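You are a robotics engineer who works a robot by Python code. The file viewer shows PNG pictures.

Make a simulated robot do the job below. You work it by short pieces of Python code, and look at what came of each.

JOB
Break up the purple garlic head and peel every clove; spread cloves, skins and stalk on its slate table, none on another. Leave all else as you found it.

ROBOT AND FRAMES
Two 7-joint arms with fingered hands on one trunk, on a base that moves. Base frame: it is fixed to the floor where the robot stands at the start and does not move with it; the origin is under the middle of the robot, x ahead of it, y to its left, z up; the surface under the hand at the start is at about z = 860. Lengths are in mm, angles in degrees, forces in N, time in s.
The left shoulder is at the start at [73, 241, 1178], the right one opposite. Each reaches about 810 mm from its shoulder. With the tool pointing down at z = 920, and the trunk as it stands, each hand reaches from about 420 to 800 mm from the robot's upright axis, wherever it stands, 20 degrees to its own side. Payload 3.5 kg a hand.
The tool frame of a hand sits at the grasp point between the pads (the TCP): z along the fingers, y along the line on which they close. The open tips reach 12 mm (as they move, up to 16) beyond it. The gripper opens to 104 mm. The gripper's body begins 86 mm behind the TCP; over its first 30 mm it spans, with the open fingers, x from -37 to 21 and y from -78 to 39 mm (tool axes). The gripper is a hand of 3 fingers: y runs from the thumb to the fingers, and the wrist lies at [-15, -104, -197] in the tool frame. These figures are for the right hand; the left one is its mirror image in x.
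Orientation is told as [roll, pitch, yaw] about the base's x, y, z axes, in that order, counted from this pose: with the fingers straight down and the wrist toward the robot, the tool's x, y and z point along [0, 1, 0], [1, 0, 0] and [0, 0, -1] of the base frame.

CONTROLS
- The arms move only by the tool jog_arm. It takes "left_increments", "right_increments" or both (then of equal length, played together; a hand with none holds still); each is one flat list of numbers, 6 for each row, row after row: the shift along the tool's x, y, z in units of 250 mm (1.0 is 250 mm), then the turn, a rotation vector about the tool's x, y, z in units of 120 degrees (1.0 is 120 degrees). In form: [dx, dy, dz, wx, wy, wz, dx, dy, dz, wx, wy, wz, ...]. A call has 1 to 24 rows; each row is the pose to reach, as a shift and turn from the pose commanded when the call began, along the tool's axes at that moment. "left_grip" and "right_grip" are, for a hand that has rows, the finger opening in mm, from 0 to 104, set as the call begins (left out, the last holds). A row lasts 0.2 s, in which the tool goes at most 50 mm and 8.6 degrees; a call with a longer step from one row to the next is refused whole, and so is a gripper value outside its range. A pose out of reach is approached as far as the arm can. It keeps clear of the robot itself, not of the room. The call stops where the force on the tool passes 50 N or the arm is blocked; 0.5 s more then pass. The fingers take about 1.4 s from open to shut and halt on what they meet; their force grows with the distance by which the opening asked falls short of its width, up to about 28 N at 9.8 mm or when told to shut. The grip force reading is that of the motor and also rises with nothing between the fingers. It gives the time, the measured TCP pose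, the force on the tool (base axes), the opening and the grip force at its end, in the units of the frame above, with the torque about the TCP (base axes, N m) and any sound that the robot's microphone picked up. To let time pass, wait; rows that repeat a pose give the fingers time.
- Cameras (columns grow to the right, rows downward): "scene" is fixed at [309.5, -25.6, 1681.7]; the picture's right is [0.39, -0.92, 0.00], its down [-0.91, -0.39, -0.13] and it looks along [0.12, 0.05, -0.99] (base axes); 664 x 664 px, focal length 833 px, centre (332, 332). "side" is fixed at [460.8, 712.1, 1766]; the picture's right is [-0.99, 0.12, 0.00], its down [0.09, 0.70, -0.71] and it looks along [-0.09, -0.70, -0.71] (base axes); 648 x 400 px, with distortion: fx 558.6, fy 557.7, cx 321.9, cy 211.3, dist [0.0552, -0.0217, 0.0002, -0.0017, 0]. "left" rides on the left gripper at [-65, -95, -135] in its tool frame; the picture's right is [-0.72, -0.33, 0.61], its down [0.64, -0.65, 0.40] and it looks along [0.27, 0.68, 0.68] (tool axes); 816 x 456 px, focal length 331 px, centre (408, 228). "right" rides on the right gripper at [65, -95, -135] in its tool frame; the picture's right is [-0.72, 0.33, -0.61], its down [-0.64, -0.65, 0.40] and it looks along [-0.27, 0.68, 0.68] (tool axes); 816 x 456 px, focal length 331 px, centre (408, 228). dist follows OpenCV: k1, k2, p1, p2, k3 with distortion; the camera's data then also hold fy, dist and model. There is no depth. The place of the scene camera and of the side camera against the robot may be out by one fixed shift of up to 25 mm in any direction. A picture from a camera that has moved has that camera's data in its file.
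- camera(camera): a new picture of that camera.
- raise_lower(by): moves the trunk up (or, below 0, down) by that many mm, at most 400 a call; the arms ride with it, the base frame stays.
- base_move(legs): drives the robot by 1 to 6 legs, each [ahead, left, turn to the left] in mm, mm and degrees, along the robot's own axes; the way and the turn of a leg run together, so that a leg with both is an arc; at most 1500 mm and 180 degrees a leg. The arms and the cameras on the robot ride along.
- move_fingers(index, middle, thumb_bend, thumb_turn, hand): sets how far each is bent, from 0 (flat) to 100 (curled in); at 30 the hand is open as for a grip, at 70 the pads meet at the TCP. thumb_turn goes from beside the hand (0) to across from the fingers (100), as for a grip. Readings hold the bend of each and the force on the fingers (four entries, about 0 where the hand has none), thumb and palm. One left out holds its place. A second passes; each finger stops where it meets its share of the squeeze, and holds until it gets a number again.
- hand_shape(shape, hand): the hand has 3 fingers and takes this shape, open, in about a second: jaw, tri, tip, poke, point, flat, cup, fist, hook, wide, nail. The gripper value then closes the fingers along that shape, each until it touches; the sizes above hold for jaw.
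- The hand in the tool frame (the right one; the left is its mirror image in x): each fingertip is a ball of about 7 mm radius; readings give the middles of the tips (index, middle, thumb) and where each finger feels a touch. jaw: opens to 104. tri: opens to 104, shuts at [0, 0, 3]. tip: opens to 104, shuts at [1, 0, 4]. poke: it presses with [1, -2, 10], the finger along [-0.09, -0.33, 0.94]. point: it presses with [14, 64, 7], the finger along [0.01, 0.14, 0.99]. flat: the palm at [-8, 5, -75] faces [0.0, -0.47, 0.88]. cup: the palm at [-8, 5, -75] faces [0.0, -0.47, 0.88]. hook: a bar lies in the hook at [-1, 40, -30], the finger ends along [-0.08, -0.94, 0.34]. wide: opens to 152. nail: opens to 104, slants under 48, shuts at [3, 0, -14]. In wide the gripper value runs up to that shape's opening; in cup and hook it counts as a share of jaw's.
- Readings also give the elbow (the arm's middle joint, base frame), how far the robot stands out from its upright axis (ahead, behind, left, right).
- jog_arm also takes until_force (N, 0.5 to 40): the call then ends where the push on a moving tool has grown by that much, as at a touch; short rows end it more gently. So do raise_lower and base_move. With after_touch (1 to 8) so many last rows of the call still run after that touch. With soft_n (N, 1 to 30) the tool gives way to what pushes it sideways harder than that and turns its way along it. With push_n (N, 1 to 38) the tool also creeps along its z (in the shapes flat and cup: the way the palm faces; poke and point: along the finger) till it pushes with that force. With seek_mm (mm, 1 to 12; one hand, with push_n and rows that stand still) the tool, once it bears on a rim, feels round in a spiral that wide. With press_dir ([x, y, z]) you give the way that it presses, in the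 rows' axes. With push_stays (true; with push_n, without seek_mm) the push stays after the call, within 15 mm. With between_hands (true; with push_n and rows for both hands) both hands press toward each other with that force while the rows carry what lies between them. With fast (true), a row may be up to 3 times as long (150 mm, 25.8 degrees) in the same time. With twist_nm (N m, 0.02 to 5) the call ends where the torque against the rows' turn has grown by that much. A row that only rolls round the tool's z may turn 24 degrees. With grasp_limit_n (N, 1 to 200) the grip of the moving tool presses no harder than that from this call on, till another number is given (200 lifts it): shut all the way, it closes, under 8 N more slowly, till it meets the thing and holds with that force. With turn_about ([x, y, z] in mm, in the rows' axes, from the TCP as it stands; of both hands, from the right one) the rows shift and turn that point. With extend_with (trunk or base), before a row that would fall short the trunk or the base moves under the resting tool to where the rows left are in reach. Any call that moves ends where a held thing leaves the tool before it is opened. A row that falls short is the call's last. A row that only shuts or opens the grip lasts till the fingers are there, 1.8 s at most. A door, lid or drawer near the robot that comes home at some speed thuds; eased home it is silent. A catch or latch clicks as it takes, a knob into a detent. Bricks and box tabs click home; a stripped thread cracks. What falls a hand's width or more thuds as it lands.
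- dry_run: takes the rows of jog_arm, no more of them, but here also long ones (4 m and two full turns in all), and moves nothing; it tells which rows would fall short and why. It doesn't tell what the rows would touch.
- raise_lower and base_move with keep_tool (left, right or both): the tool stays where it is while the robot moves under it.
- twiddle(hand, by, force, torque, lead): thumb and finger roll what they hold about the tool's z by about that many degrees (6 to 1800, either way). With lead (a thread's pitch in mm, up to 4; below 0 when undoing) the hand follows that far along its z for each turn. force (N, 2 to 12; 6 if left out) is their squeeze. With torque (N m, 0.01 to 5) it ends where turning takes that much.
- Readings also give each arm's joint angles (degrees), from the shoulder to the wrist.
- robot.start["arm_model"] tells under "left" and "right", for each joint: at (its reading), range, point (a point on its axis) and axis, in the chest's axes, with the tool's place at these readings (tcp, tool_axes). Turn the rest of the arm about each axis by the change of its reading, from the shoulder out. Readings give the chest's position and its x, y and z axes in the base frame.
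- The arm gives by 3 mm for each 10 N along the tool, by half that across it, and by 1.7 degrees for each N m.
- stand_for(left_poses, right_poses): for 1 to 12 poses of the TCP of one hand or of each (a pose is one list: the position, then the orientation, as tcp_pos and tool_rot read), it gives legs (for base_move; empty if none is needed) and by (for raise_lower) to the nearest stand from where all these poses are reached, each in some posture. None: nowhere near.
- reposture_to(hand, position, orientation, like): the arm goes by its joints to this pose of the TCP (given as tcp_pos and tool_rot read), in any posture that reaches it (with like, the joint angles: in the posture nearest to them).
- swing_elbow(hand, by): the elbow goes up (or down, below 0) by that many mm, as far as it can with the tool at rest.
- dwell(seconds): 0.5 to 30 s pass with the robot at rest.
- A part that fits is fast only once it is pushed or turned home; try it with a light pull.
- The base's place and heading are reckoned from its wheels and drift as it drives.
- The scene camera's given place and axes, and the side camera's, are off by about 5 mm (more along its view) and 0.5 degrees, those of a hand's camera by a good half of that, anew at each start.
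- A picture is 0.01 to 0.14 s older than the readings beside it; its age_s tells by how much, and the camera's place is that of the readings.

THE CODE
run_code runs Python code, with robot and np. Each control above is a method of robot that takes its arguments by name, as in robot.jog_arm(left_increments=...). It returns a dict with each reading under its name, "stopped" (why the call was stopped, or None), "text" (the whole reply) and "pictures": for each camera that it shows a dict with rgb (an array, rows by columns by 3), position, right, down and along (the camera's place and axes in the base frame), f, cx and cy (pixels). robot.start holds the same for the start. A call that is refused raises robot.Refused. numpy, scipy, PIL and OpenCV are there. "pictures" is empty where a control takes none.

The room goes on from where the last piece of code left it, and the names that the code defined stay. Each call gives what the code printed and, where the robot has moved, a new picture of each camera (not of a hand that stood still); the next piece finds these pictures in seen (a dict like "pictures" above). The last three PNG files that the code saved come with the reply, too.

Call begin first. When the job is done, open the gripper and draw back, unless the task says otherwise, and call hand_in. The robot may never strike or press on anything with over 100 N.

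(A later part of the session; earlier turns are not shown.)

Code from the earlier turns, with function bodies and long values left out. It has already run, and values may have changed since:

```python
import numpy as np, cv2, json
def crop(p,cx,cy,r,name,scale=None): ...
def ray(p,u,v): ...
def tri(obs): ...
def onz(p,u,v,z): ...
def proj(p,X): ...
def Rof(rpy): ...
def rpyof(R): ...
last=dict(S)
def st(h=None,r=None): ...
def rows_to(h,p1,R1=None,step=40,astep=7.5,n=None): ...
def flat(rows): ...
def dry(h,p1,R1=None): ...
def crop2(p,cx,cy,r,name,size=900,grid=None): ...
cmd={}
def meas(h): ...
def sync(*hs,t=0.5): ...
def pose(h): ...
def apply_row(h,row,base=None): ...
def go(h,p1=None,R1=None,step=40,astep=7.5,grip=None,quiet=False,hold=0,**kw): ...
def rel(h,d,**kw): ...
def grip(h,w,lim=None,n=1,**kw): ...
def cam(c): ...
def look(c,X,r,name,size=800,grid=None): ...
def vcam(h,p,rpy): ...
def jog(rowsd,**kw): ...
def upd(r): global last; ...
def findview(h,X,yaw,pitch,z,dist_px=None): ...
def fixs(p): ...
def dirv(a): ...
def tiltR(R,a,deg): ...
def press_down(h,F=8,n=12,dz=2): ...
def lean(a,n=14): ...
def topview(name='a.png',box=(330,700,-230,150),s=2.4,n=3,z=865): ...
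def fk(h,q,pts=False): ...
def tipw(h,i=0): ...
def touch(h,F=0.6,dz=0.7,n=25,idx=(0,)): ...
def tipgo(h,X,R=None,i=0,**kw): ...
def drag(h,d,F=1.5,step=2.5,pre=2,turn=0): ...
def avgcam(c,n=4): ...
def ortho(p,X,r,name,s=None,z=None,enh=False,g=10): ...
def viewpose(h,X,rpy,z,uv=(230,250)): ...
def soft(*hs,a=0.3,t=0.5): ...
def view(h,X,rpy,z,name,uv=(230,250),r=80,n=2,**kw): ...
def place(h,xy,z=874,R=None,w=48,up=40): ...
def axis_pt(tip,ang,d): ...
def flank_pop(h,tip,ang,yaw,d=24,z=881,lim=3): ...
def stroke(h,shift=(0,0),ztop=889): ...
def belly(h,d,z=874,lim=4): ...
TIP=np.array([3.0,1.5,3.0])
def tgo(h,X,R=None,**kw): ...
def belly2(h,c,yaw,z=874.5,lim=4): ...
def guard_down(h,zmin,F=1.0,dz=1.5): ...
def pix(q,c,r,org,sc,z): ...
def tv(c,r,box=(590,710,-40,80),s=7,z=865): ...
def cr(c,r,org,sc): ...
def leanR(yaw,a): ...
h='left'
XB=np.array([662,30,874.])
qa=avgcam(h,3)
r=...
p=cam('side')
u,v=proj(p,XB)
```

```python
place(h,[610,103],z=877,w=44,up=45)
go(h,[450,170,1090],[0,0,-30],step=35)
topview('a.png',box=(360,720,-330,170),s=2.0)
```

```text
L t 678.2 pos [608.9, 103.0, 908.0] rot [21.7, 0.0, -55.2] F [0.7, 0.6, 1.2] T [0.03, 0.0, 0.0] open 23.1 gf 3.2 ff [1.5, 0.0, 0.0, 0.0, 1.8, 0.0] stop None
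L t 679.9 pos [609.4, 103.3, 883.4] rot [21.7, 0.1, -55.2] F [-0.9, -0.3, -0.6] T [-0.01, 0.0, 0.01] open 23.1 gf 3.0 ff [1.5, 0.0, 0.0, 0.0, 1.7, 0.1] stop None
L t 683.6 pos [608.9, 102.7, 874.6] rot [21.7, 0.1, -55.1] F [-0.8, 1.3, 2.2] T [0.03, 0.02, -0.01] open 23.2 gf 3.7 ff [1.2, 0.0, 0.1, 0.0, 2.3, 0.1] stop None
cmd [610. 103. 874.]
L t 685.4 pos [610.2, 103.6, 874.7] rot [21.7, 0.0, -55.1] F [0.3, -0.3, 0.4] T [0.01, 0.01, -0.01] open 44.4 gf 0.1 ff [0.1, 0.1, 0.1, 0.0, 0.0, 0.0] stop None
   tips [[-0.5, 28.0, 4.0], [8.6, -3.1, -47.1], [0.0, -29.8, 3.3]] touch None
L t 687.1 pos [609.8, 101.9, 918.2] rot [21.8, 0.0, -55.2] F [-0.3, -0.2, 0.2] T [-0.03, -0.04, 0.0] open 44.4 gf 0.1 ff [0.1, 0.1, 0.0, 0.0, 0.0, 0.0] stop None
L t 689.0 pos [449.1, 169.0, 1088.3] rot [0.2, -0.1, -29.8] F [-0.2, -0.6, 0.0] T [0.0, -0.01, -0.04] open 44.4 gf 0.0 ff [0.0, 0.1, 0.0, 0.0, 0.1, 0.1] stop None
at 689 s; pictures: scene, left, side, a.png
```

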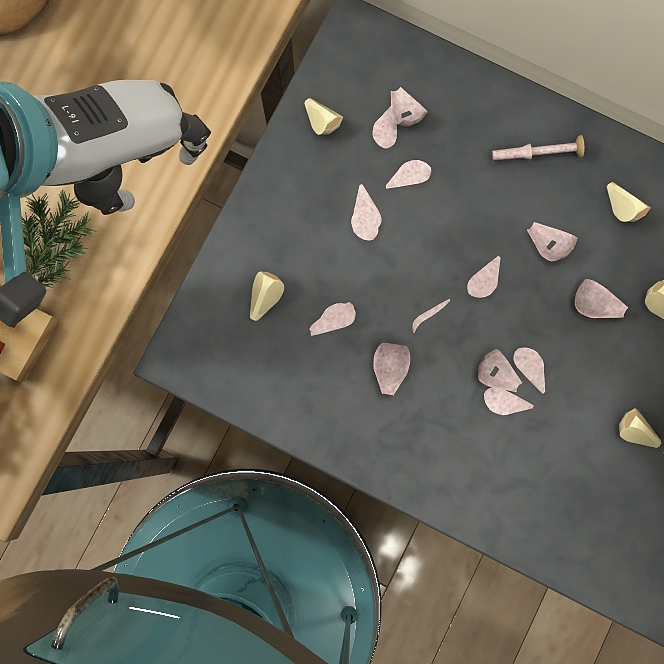

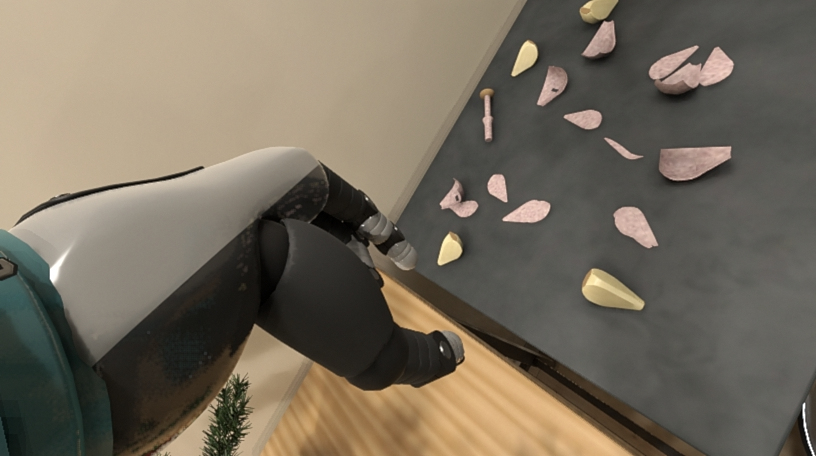

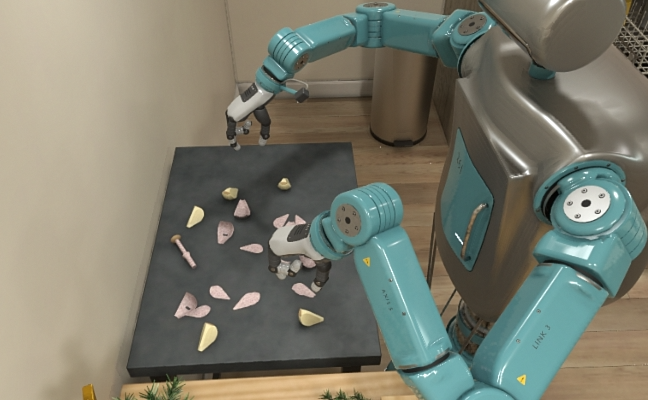

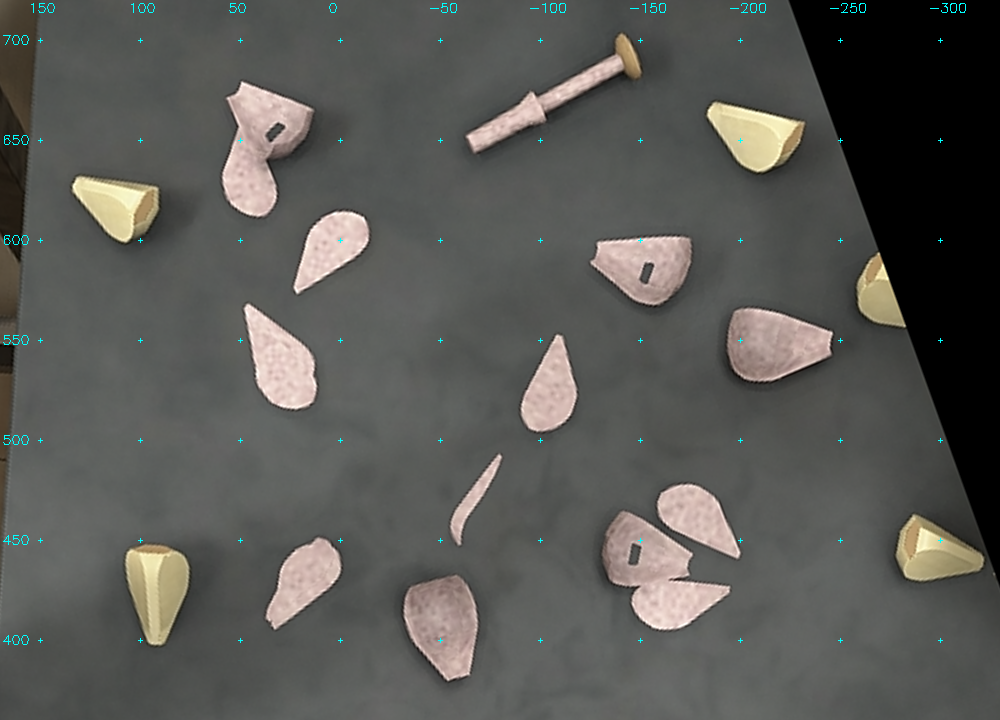

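```python
h='right'
print(TIP)
upd(robot.hand_shape(shape='poke',hand='right'))
tgo(h,[445,-150,930],[0,0,20],step=35); soft(h)
tgo(h,[445,-149,880],step=8)
tgo(h,[445,-149,870.5],step=3,hold=1)
XC=np.array([440,-150,865.])
look(h,XC,80,'a.png',grid=20)
tgo(h,[441,-112,870.5],step=4)
look(h,XC+[0,25,0],80,'b.png',grid=20)
```

```text
[3.  1.5 3. ]
R t 692.2 pos [443.7, -153.8, 934.0] rot [-0.1, 0.2, 20.0] F [0.2, 0.7, -0.1] T [0.01, 0.01, -0.02] open 0.0 gf 0.1 ff [0.0, 0.0, 0.0, 0.0, 0.1, 0.1] stop None
R t 694.4 pos [444.5, -152.4, 882.8] rot [0.0, 0.3, 20.0] F [-0.4, 0.2, 1.1] T [0.0, 0.02, 0.01] open 0.0 gf 0.1 ff [0.1, 0.1, 0.1, 0.0, 0.0, 0.0] stop None
R t 695.7 pos [444.8, -153.6, 873.3] rot [-0.1, 0.3, 20.0] F [0.0, 0.2, 0.1] T [-0.02, 0.0, 0.01] open 0.0 gf 0.1 ff [0.0, 0.0, 0.0, 0.1, 0.0, 0.1] stop None
a.png origin 302 217 scale 5.0
R t 698.1 pos [441.5, -117.4, 874.1] rot [-0.1, 0.3, 20.0] F [-0.2, -0.6, 0.1] T [0.01, -0.03, 0.01] open 0.0 gf 0.1 ff [0.0, 0.0, 0.1, 0.0, 0.0, 0.0] stop None
b.png origin 317 227 scale 5.0
at 698 s; pictures: scene, right, side, a.png, b.png
```

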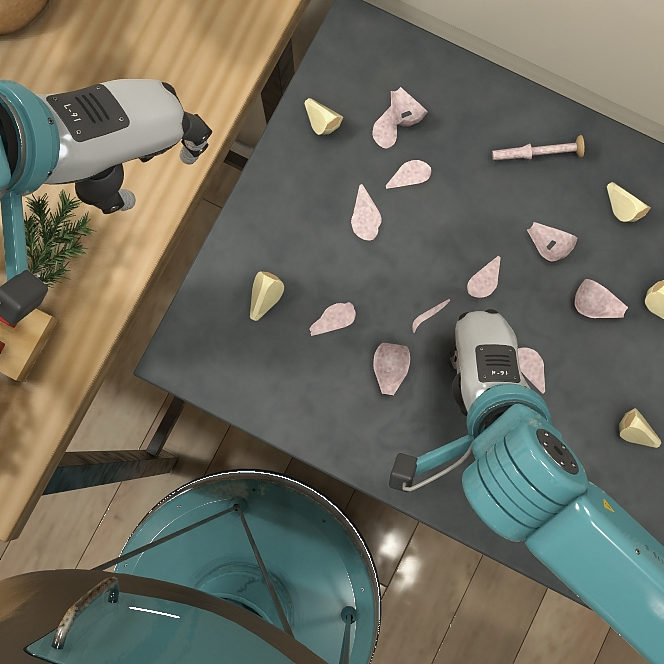

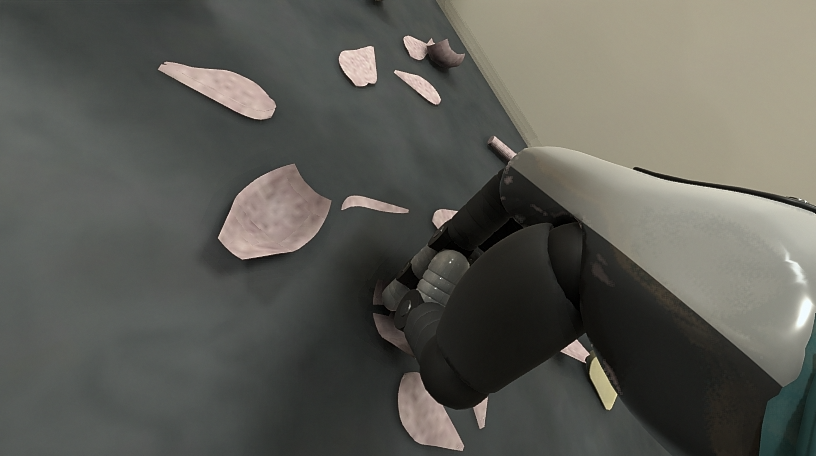

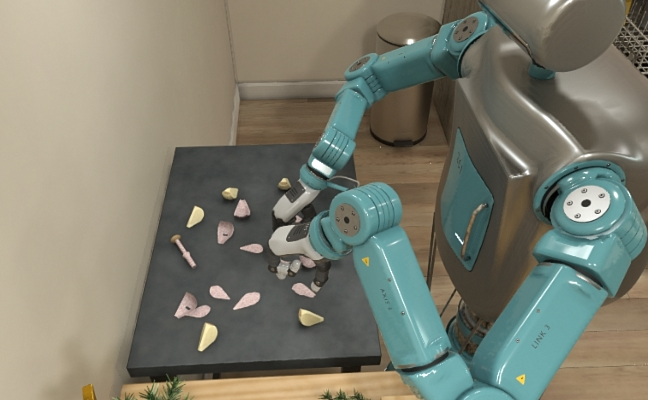

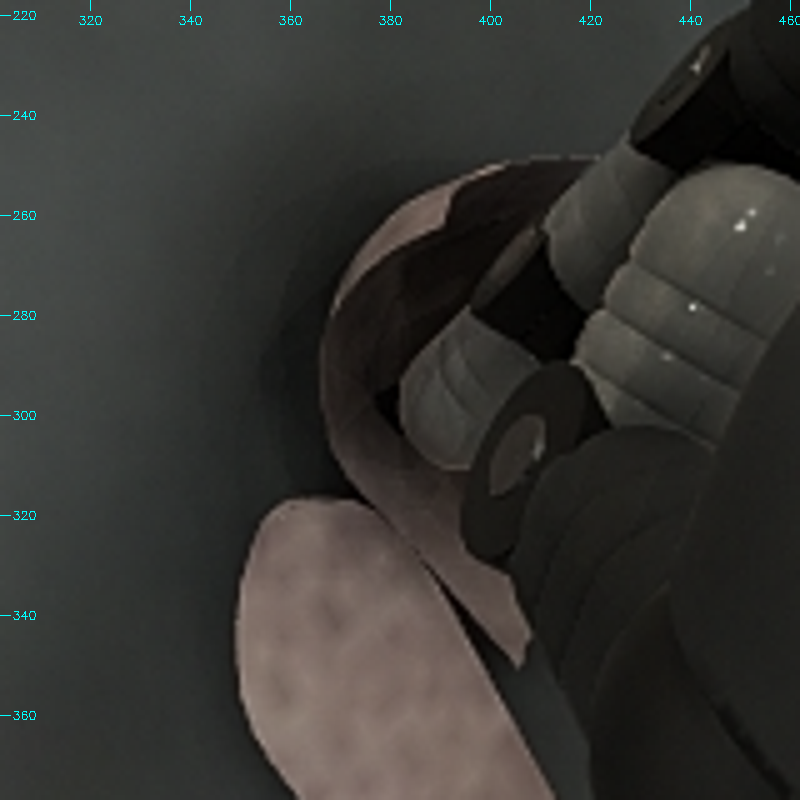

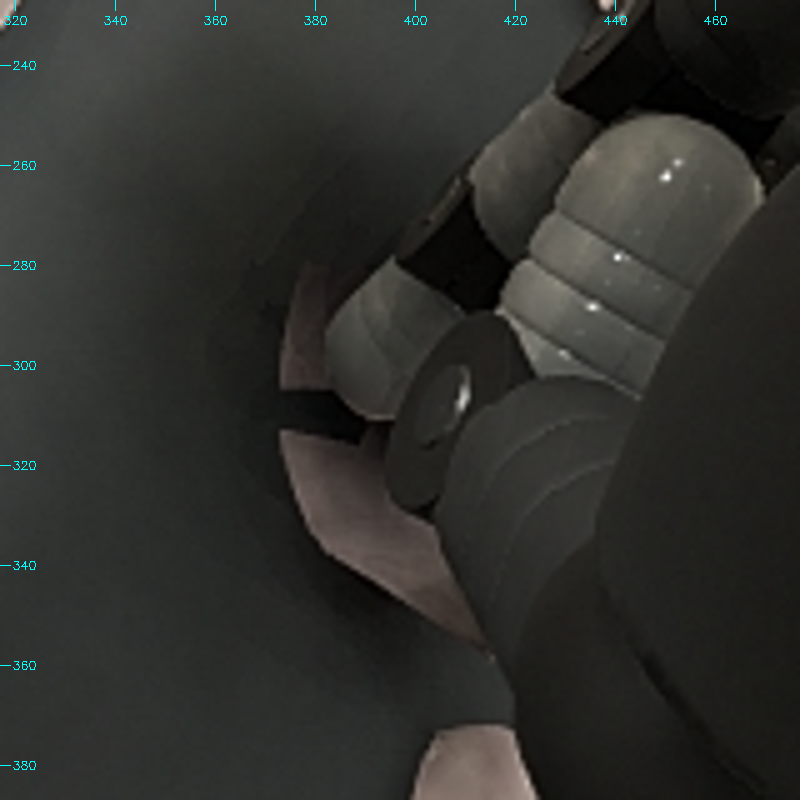

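```python
tgo(h,[440,-117,872],step=3)
rel(h,[0,0,40],step=6)
go(h,[470,-260,990],None,step=35)
topview('a.png',box=(360,560,-230,-30),s=4.4)
```

```text
R t 698.8 pos [437.4, -123.1, 874.8] rot [-0.1, 0.2, 20.0] F [0.5, 1.0, 0.0] T [0.03, 0.03, 0.0] open 0.0 gf 0.1 ff [0.0, 0.0, 0.0, 0.0, 0.0, 0.0] stop None
R t 700.5 pos [439.2, -120.9, 914.6] rot [-0.1, 0.3, 20.0] F [0.2, 0.1, -0.3] T [0.03, 0.0, -0.01] open 0.0 gf 0.1 ff [0.0, 0.0, 0.0, 0.0, 0.1, 0.1] stop None
R t 702.0 pos [470.5, -261.5, 992.0] rot [0.0, 0.2, 20.1] F [-0.4, 0.0, 0.4] T [0.0, 0.02, 0.01] open 0.0 gf 0.1 ff [0.0, 0.1, 0.0, 0.0, 0.0, 0.1] stop None
at 702 s; pictures: scene, right, side, a.png
```

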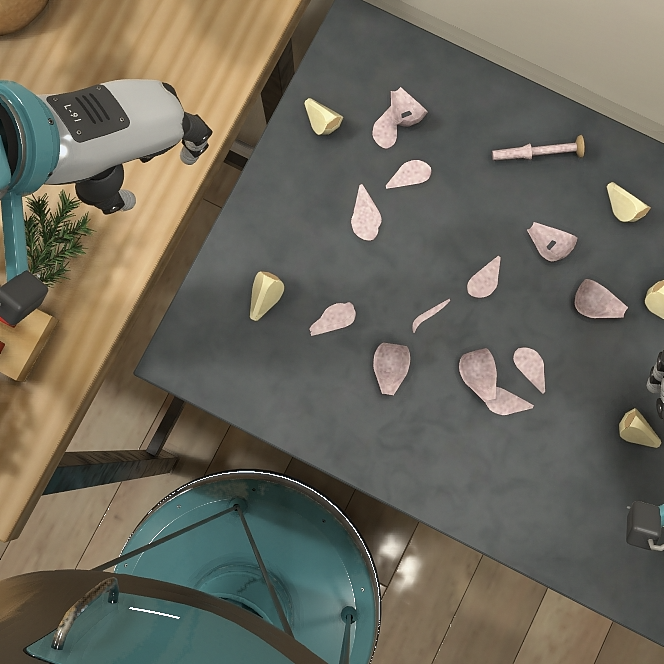

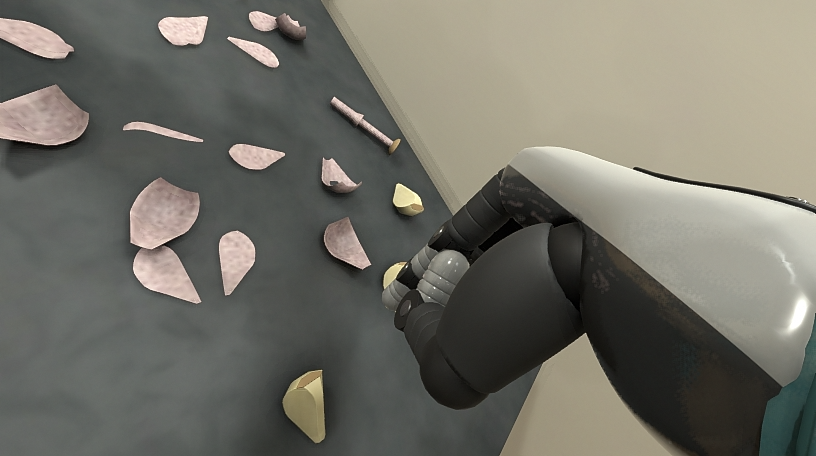

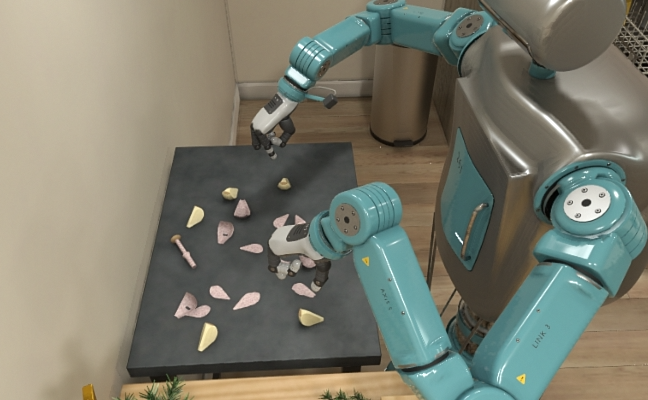

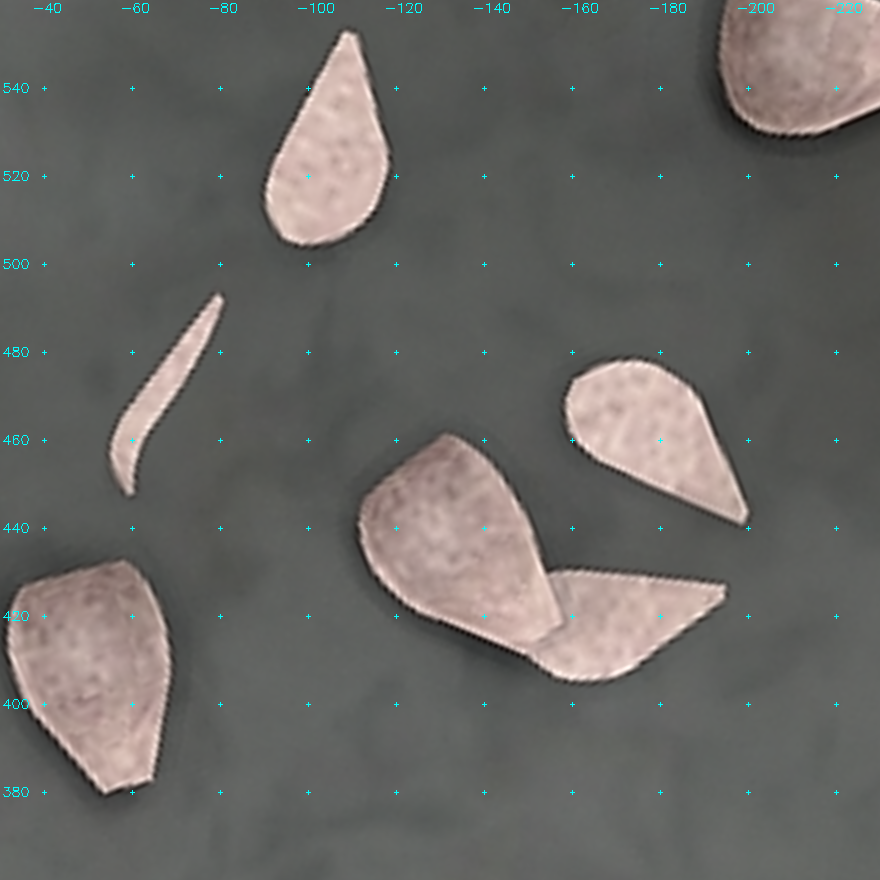

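```python
tgo(h,[441,-171,900],[0,0,20],step=25); soft(h)
tgo(h,[441,-171,872],step=6)
r=touch(h,F=0.4,dz=0.6)
z0=cmd[h][0][2]
XC=np.array([415,-170,862.])
look(h,XC,80,'a.png',grid=20)
r=rel(h,[-25,0,0],step=2.5); print(r.get('right_touch'))
look(h,XC,80,'b.png',grid=20)
```

```text
R t 703.7 pos [441.1, -176.0, 903.7] rot [-0.1, 0.3, 20.0] F [0.0, 0.1, 0.5] T [0.03, -0.02, -0.01] open 0.0 gf 0.1 ff [0.0, 0.0, 0.1, 0.0, 0.0, 0.0] stop None
R t 705.6 pos [441.5, -174.8, 875.3] rot [0.0, 0.3, 20.0] F [1.1, 0.0, 0.1] T [0.02, 0.0, 0.01] open 0.0 gf 0.0 ff [0.0, 0.1, 0.1, 0.1, 0.0, 0.0] stop None
R t 709.2 pos [440.3, -175.1, 870.3] rot [-0.1, 0.2, 20.0] F [0.9, 0.5, 0.7] T [-0.01, 0.01, 0.02] open 0.0 gf 0.1 ff [1.2, 0.0, 0.1, 0.0, 0.1, 0.0] stop None
   tip [ 439.6 -172.5  866.6] cmd [ 440.6 -174.3  869.6] [[5.2, 4.0, 10.7], None, None]
a.png origin 272 236 scale 5.0
R t 711.4 pos [414.8, -176.7, 869.5] rot [-0.1, 0.3, 20.0] F [1.3, 0.6, 0.5] T [0.0, 0.01, 0.01] open 0.0 gf 0.1 ff [0.1, 0.0, 0.1, 0.1, 0.1, 0.0] stop None
None
b.png origin 305 202 scale 5.0
at 712 s; pictures: scene, right, side, a.png, b.png
```

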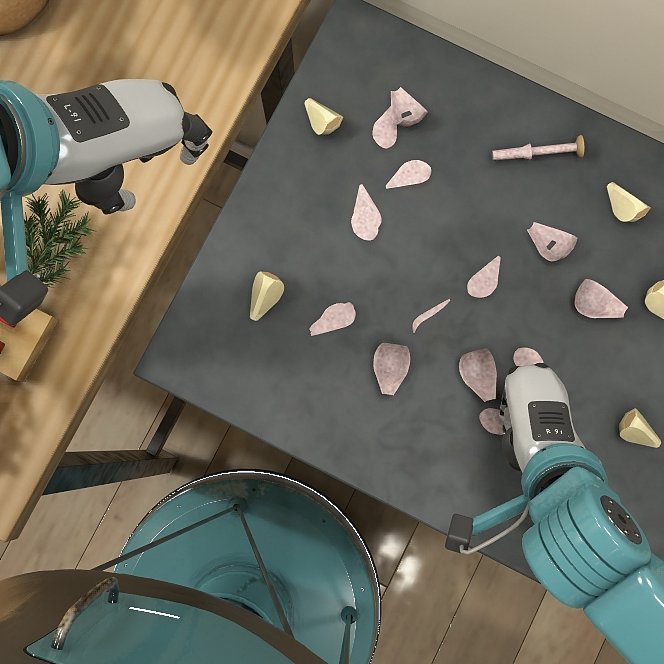

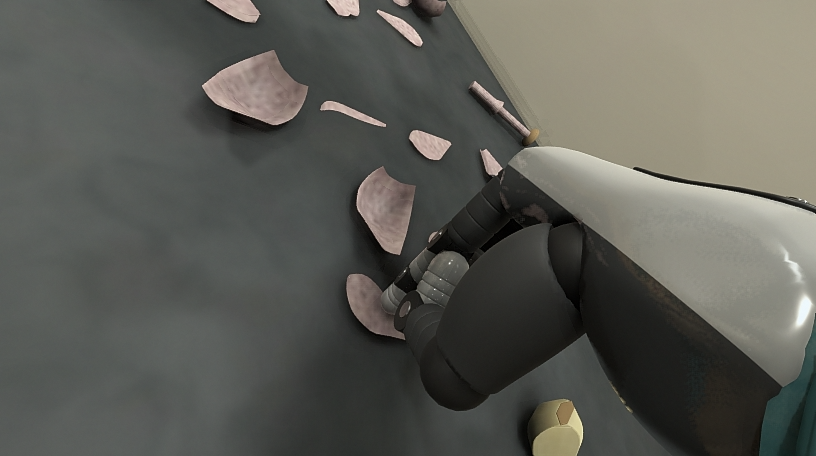

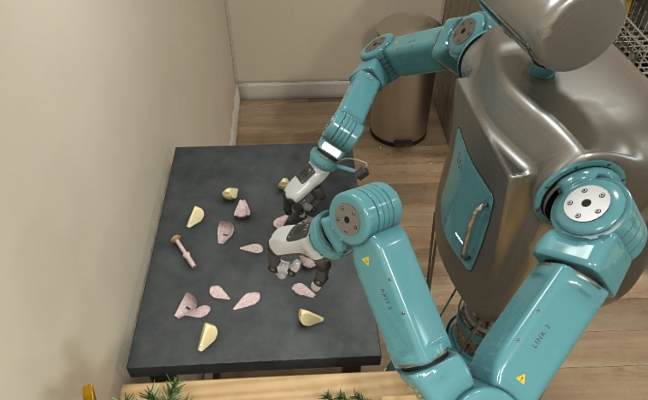

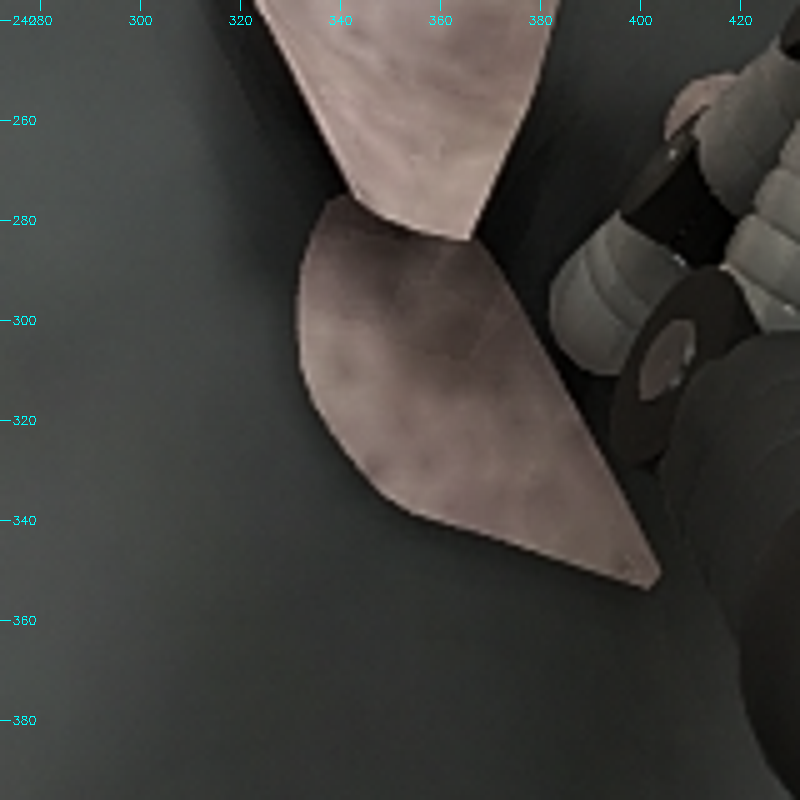

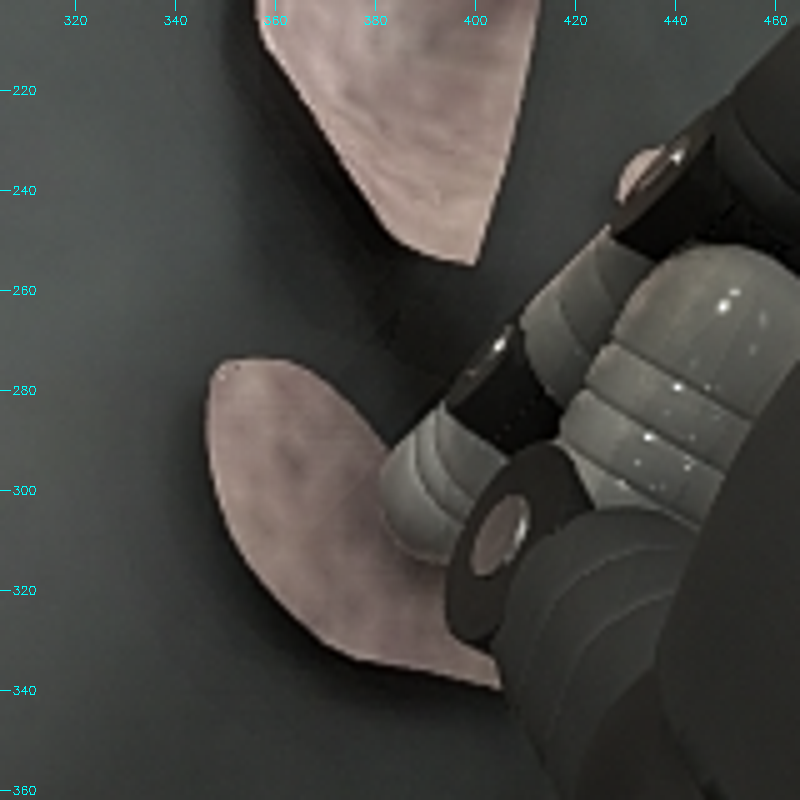

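```python
r=rel(h,[-22,-3,0],step=2.5); print(r.get('right_touch'))
rel(h,[3,0,40],step=6)
go(h,[470,-260,990],None,step=35)
topview('a.png',box=(340,560,-250,-30),s=4.0)
```

```text
R t 713.8 pos [392.0, -177.2, 870.3] rot [0.0, 0.2, 20.0] F [0.6, 0.1, 1.2] T [0.04, 0.04, 0.0] open 0.0 gf 0.0 ff [2.0, 0.0, 0.1, 0.0, 0.0, 0.0] stop None
[[4.9, 1.7, 10.7], None, None]
R t 715.7 pos [396.1, -179.4, 911.1] rot [-0.1, 0.2, 20.0] F [0.3, -0.4, -0.4] T [0.0, 0.03, 0.03] open 0.0 gf 0.2 ff [0.0, 0.0, 0.1, 0.1, 0.0, 0.0] stop None
R t 717.0 pos [468.4, -262.9, 990.4] rot [0.0, 0.3, 20.0] F [0.5, -0.2, -0.2] T [-0.01, 0.01, -0.03] open 0.0 gf 0.0 ff [0.0, 0.1, 0.0, 0.1, 0.0, 0.0] stop None
at 717 s; pictures: scene, right, side, a.png
```

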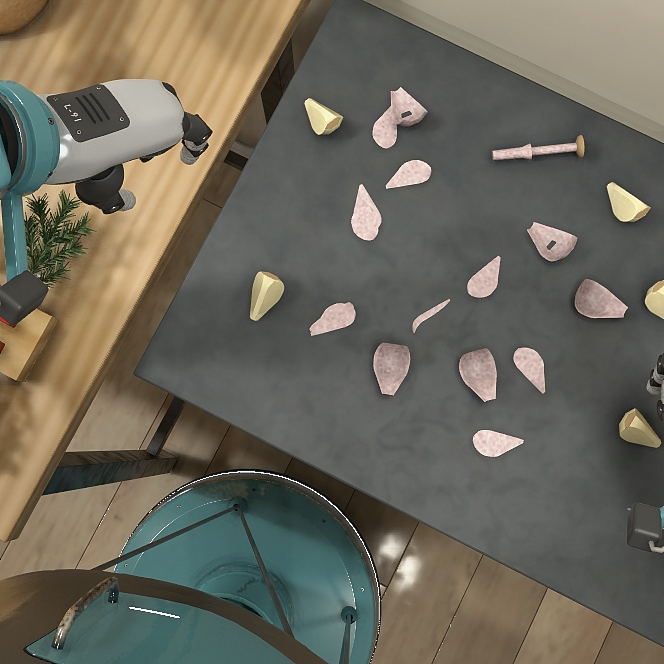

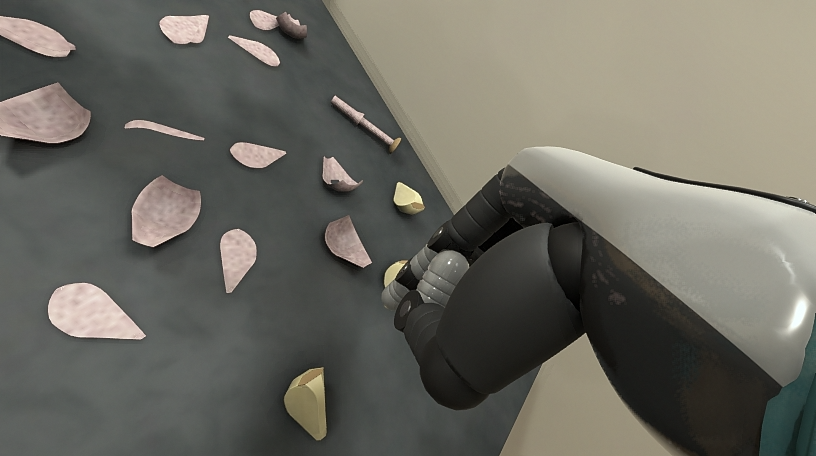

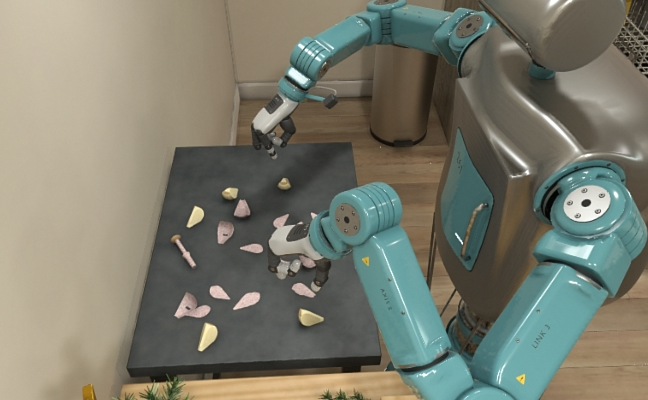

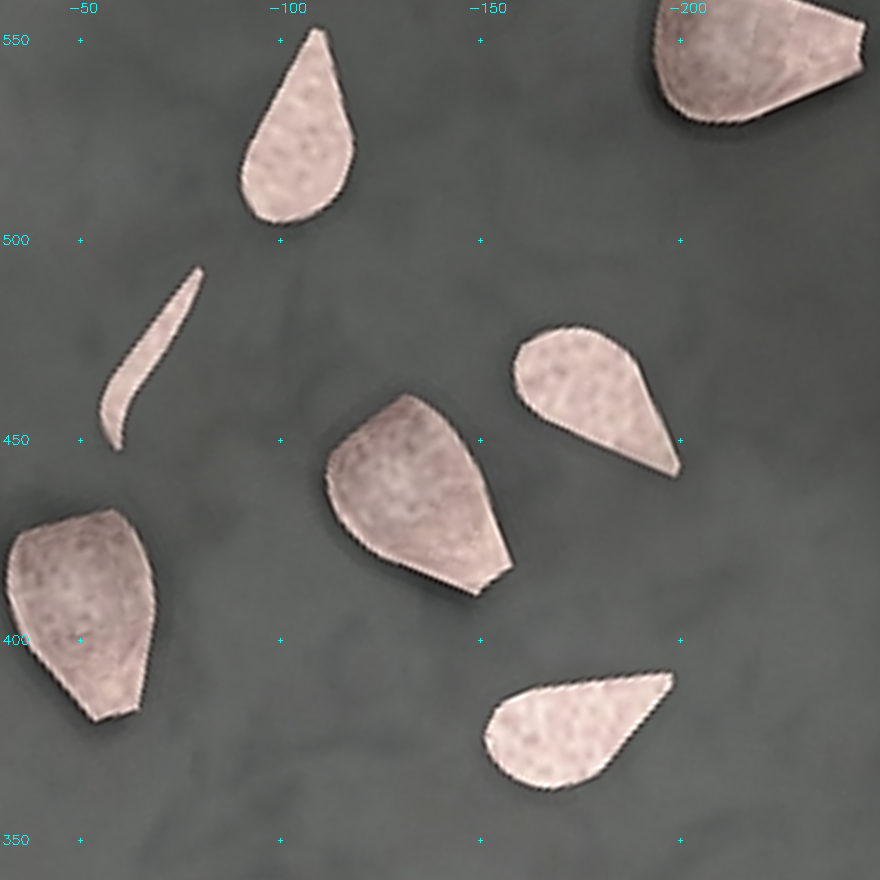

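```python
def edgepush(h,a,b,rpy,F=0.4,pic=None,up=35,zs=872):
    a=np.array(a,float); b=np.array(b,float)
    tgo(h,[a[0],a[1],905],rpy,step=30,quiet=True); soft(h)
    tgo(h,[a[0],a[1],zs],step=7,quiet=True)
    touch(h,F=F,dz=0.6,n=14)
    if pic: look(h,np.r_[a,862],80,pic,grid=20)
    d=b-a
    r=rel(h,[d[0],d[1],0],step=2.5); print(r.get(h+'_touch'))
    u=d/np.linalg.norm(d)
    rel(h,[-2*u[0],-2*u[1],4],step=3,quiet=True)
    rel(h,[0,0,up],step=8,quiet=True)
edgepush(h,(468,-150),(466,-183),[0,0,20])
XK1=np.array([428,14,862.])
q,_=view(h,XK1,[0,0,20],905,'a.png',uv=(230,230),r=80,n=4)
ortho(q,XK1,35,'b.png',enh=1.5,z=862.5)
print(q['position'])
```

```text
R t 724.6 pos [466.6, -153.0, 871.8] rot [-0.1, 0.2, 20.0] F [-0.1, 1.1, 0.4] T [0.04, 0.02, -0.02] open 0.0 gf 0.0 ff [0.6, 0.1, 0.0, 0.0, 0.0, 0.0] stop None
   tip [ 466.9 -151.4  868.7] cmd [ 467.6 -153.3  869. ] [[5.1, 3.1, 10.9], None, None]
R t 727.9 pos [466.0, -185.1, 872.0] rot [0.0, 0.0, 20.2] F [0.5, 1.6, 4.1] T [0.07, -0.04, -0.01] open 0.0 gf 0.0 ff [3.4, 0.0, 0.0, 0.0, 0.1, 0.1] stop None
[[4.3, 5.7, 12.6], None, None]
R t 731.7 pos [465.8, -64.7, 905.7] rot [-0.2, 0.3, 20.1] F [-1.2, -1.3, -0.1] T [-0.01, -0.01, 0.02] open 0.0 gf 0.1 ff [0.0, 0.0, 0.0, 0.0, 0.0, 0.1] stop None
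a.png origin 147 150 scale 5.625
[ 352.5  -35.9 1041.4]
at 732 s; pictures: scene, right, side, a.png, b.png
```

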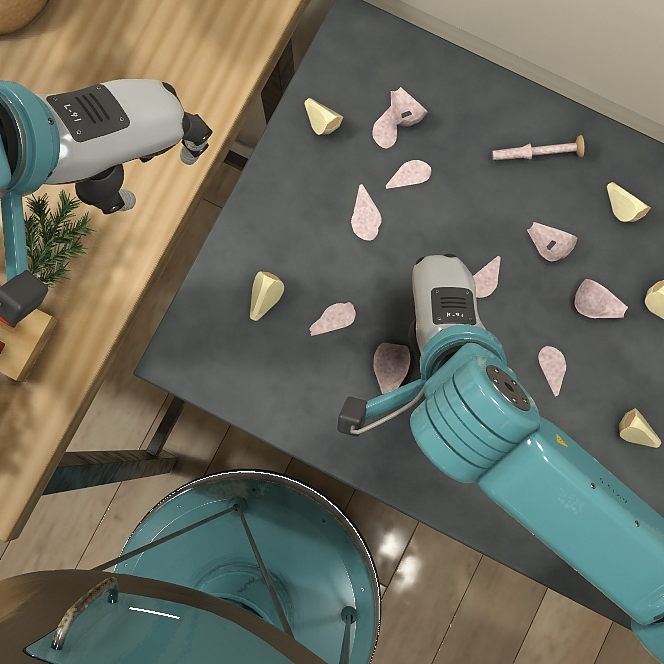

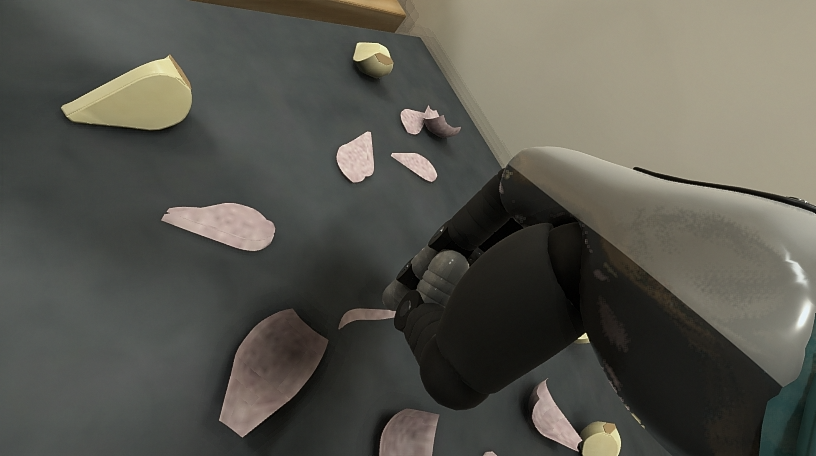

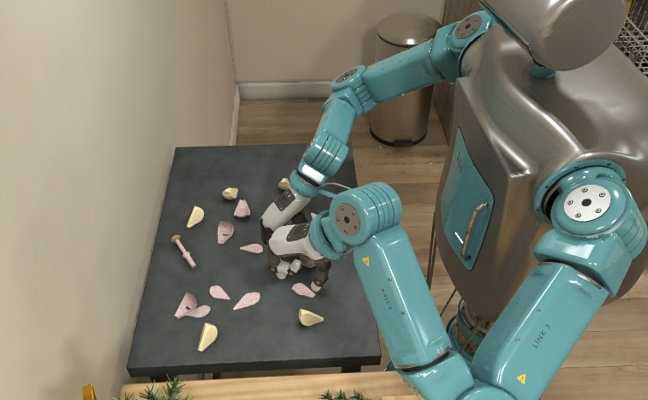

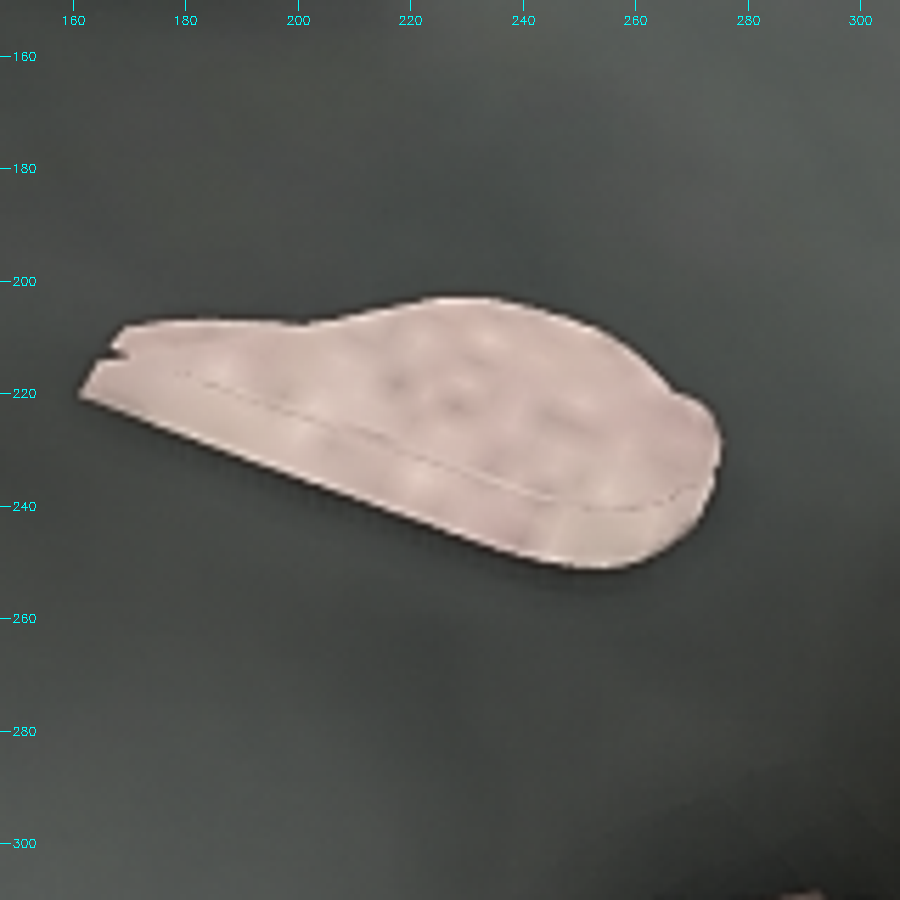

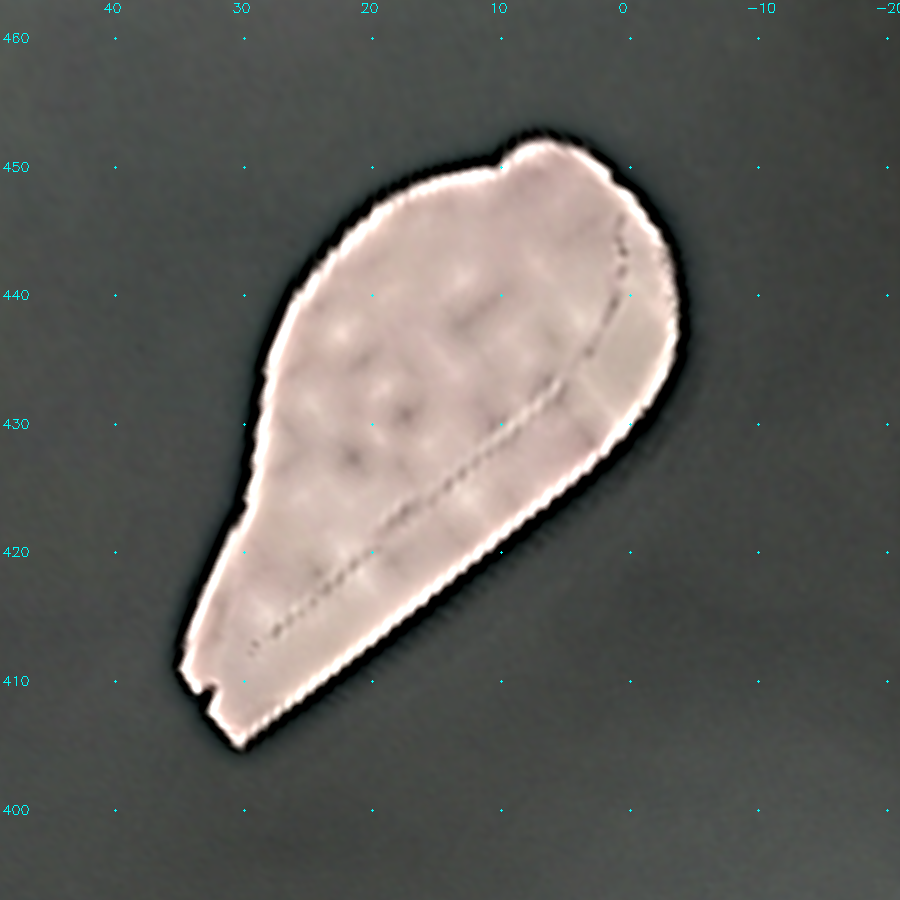

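```python
u=np.array([0.78,0.63])
a=np.array([432,13.])-19*u
tgo(h,[a[0],a[1],900],[0,0,20],step=25); soft(h)
tgo(h,[a[0],a[1],871.5],step=6,hold=1)
r=touch(h,F=0.35,dz=0.4,n=16)
ztab=cmd[h][0][2]
rel(h,[0,0,1.6],step=1,hold=1)
look(h,XK1,70,'a.png',grid=20)
for k in range(2):
    r=rel(h,np.r_[u*10,0],step=1.5); print(r.get('right_touch'))
    look(h,XK1,70,'bc'[k]+'.png',grid=20)
```

```text
R t 733.6 pos [415.6, -2.6, 902.7] rot [-0.2, -0.3, 19.9] F [-0.5, -0.3, 0.2] T [-0.01, 0.0, -0.01] open 0.0 gf 0.0 ff [0.1, 0.0, 0.0, 0.0, 0.0, 0.0] stop None
R t 735.4 pos [416.5, -1.6, 874.0] rot [-0.2, -0.2, 20.0] F [-0.2, 0.7, -0.2] T [-0.01, -0.01, 0.02] open 0.0 gf 0.0 ff [0.1, 0.1, 0.1, 0.0, 0.0, 0.0] stop None
R t 739.5 pos [416.9, -1.8, 870.2] rot [-0.1, -0.4, 20.1] F [-0.2, 1.0, 1.2] T [0.01, -0.03, -0.05] open 0.0 gf 0.0 ff [1.2, 0.1, 0.1, 0.0, 0.0, 0.0] stop None
   tip [4.163e+02 3.000e-01 8.669e+02] cmd [416.8  -2.3 870.1] [[5.6, 2.2, 10.9], None, None]
R t 740.5 pos [416.3, -2.9, 870.4] rot [-0.1, -0.3, 20.1] F [-0.5, -0.2, 0.5] T [-0.03, 0.01, 0.0] open 0.0 gf 0.0 ff [0.5, 0.0, 0.1, 0.0, 0.0, 0.1] stop None
a.png origin 316 191 scale 5.714285714285714
R t 742.2 pos [423.2, 4.4, 872.3] rot [-0.1, -0.3, 20.1] F [-0.8, 0.2, 0.1] T [0.0, -0.01, -0.02] open 0.0 gf 0.0 ff [0.1, 0.1, 0.0, 0.1, 0.0, 0.0] stop None
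None
b.png origin 314 209 scale 5.714285714285714
R t 743.9 pos [432.0, 10.0, 871.6] rot [-0.1, -0.3, 20.1] F [0.2, 0.8, 0.6] T [-0.02, 0.0, 0.0] open 0.0 gf 0.1 ff [0.0, 0.0, 0.1, 0.0, 0.1, 0.1] stop None
None
c.png origin 311 225 scale 5.714285714285714
at 744 s; pictures: scene, right, side, a.png, b.png, c.png
```

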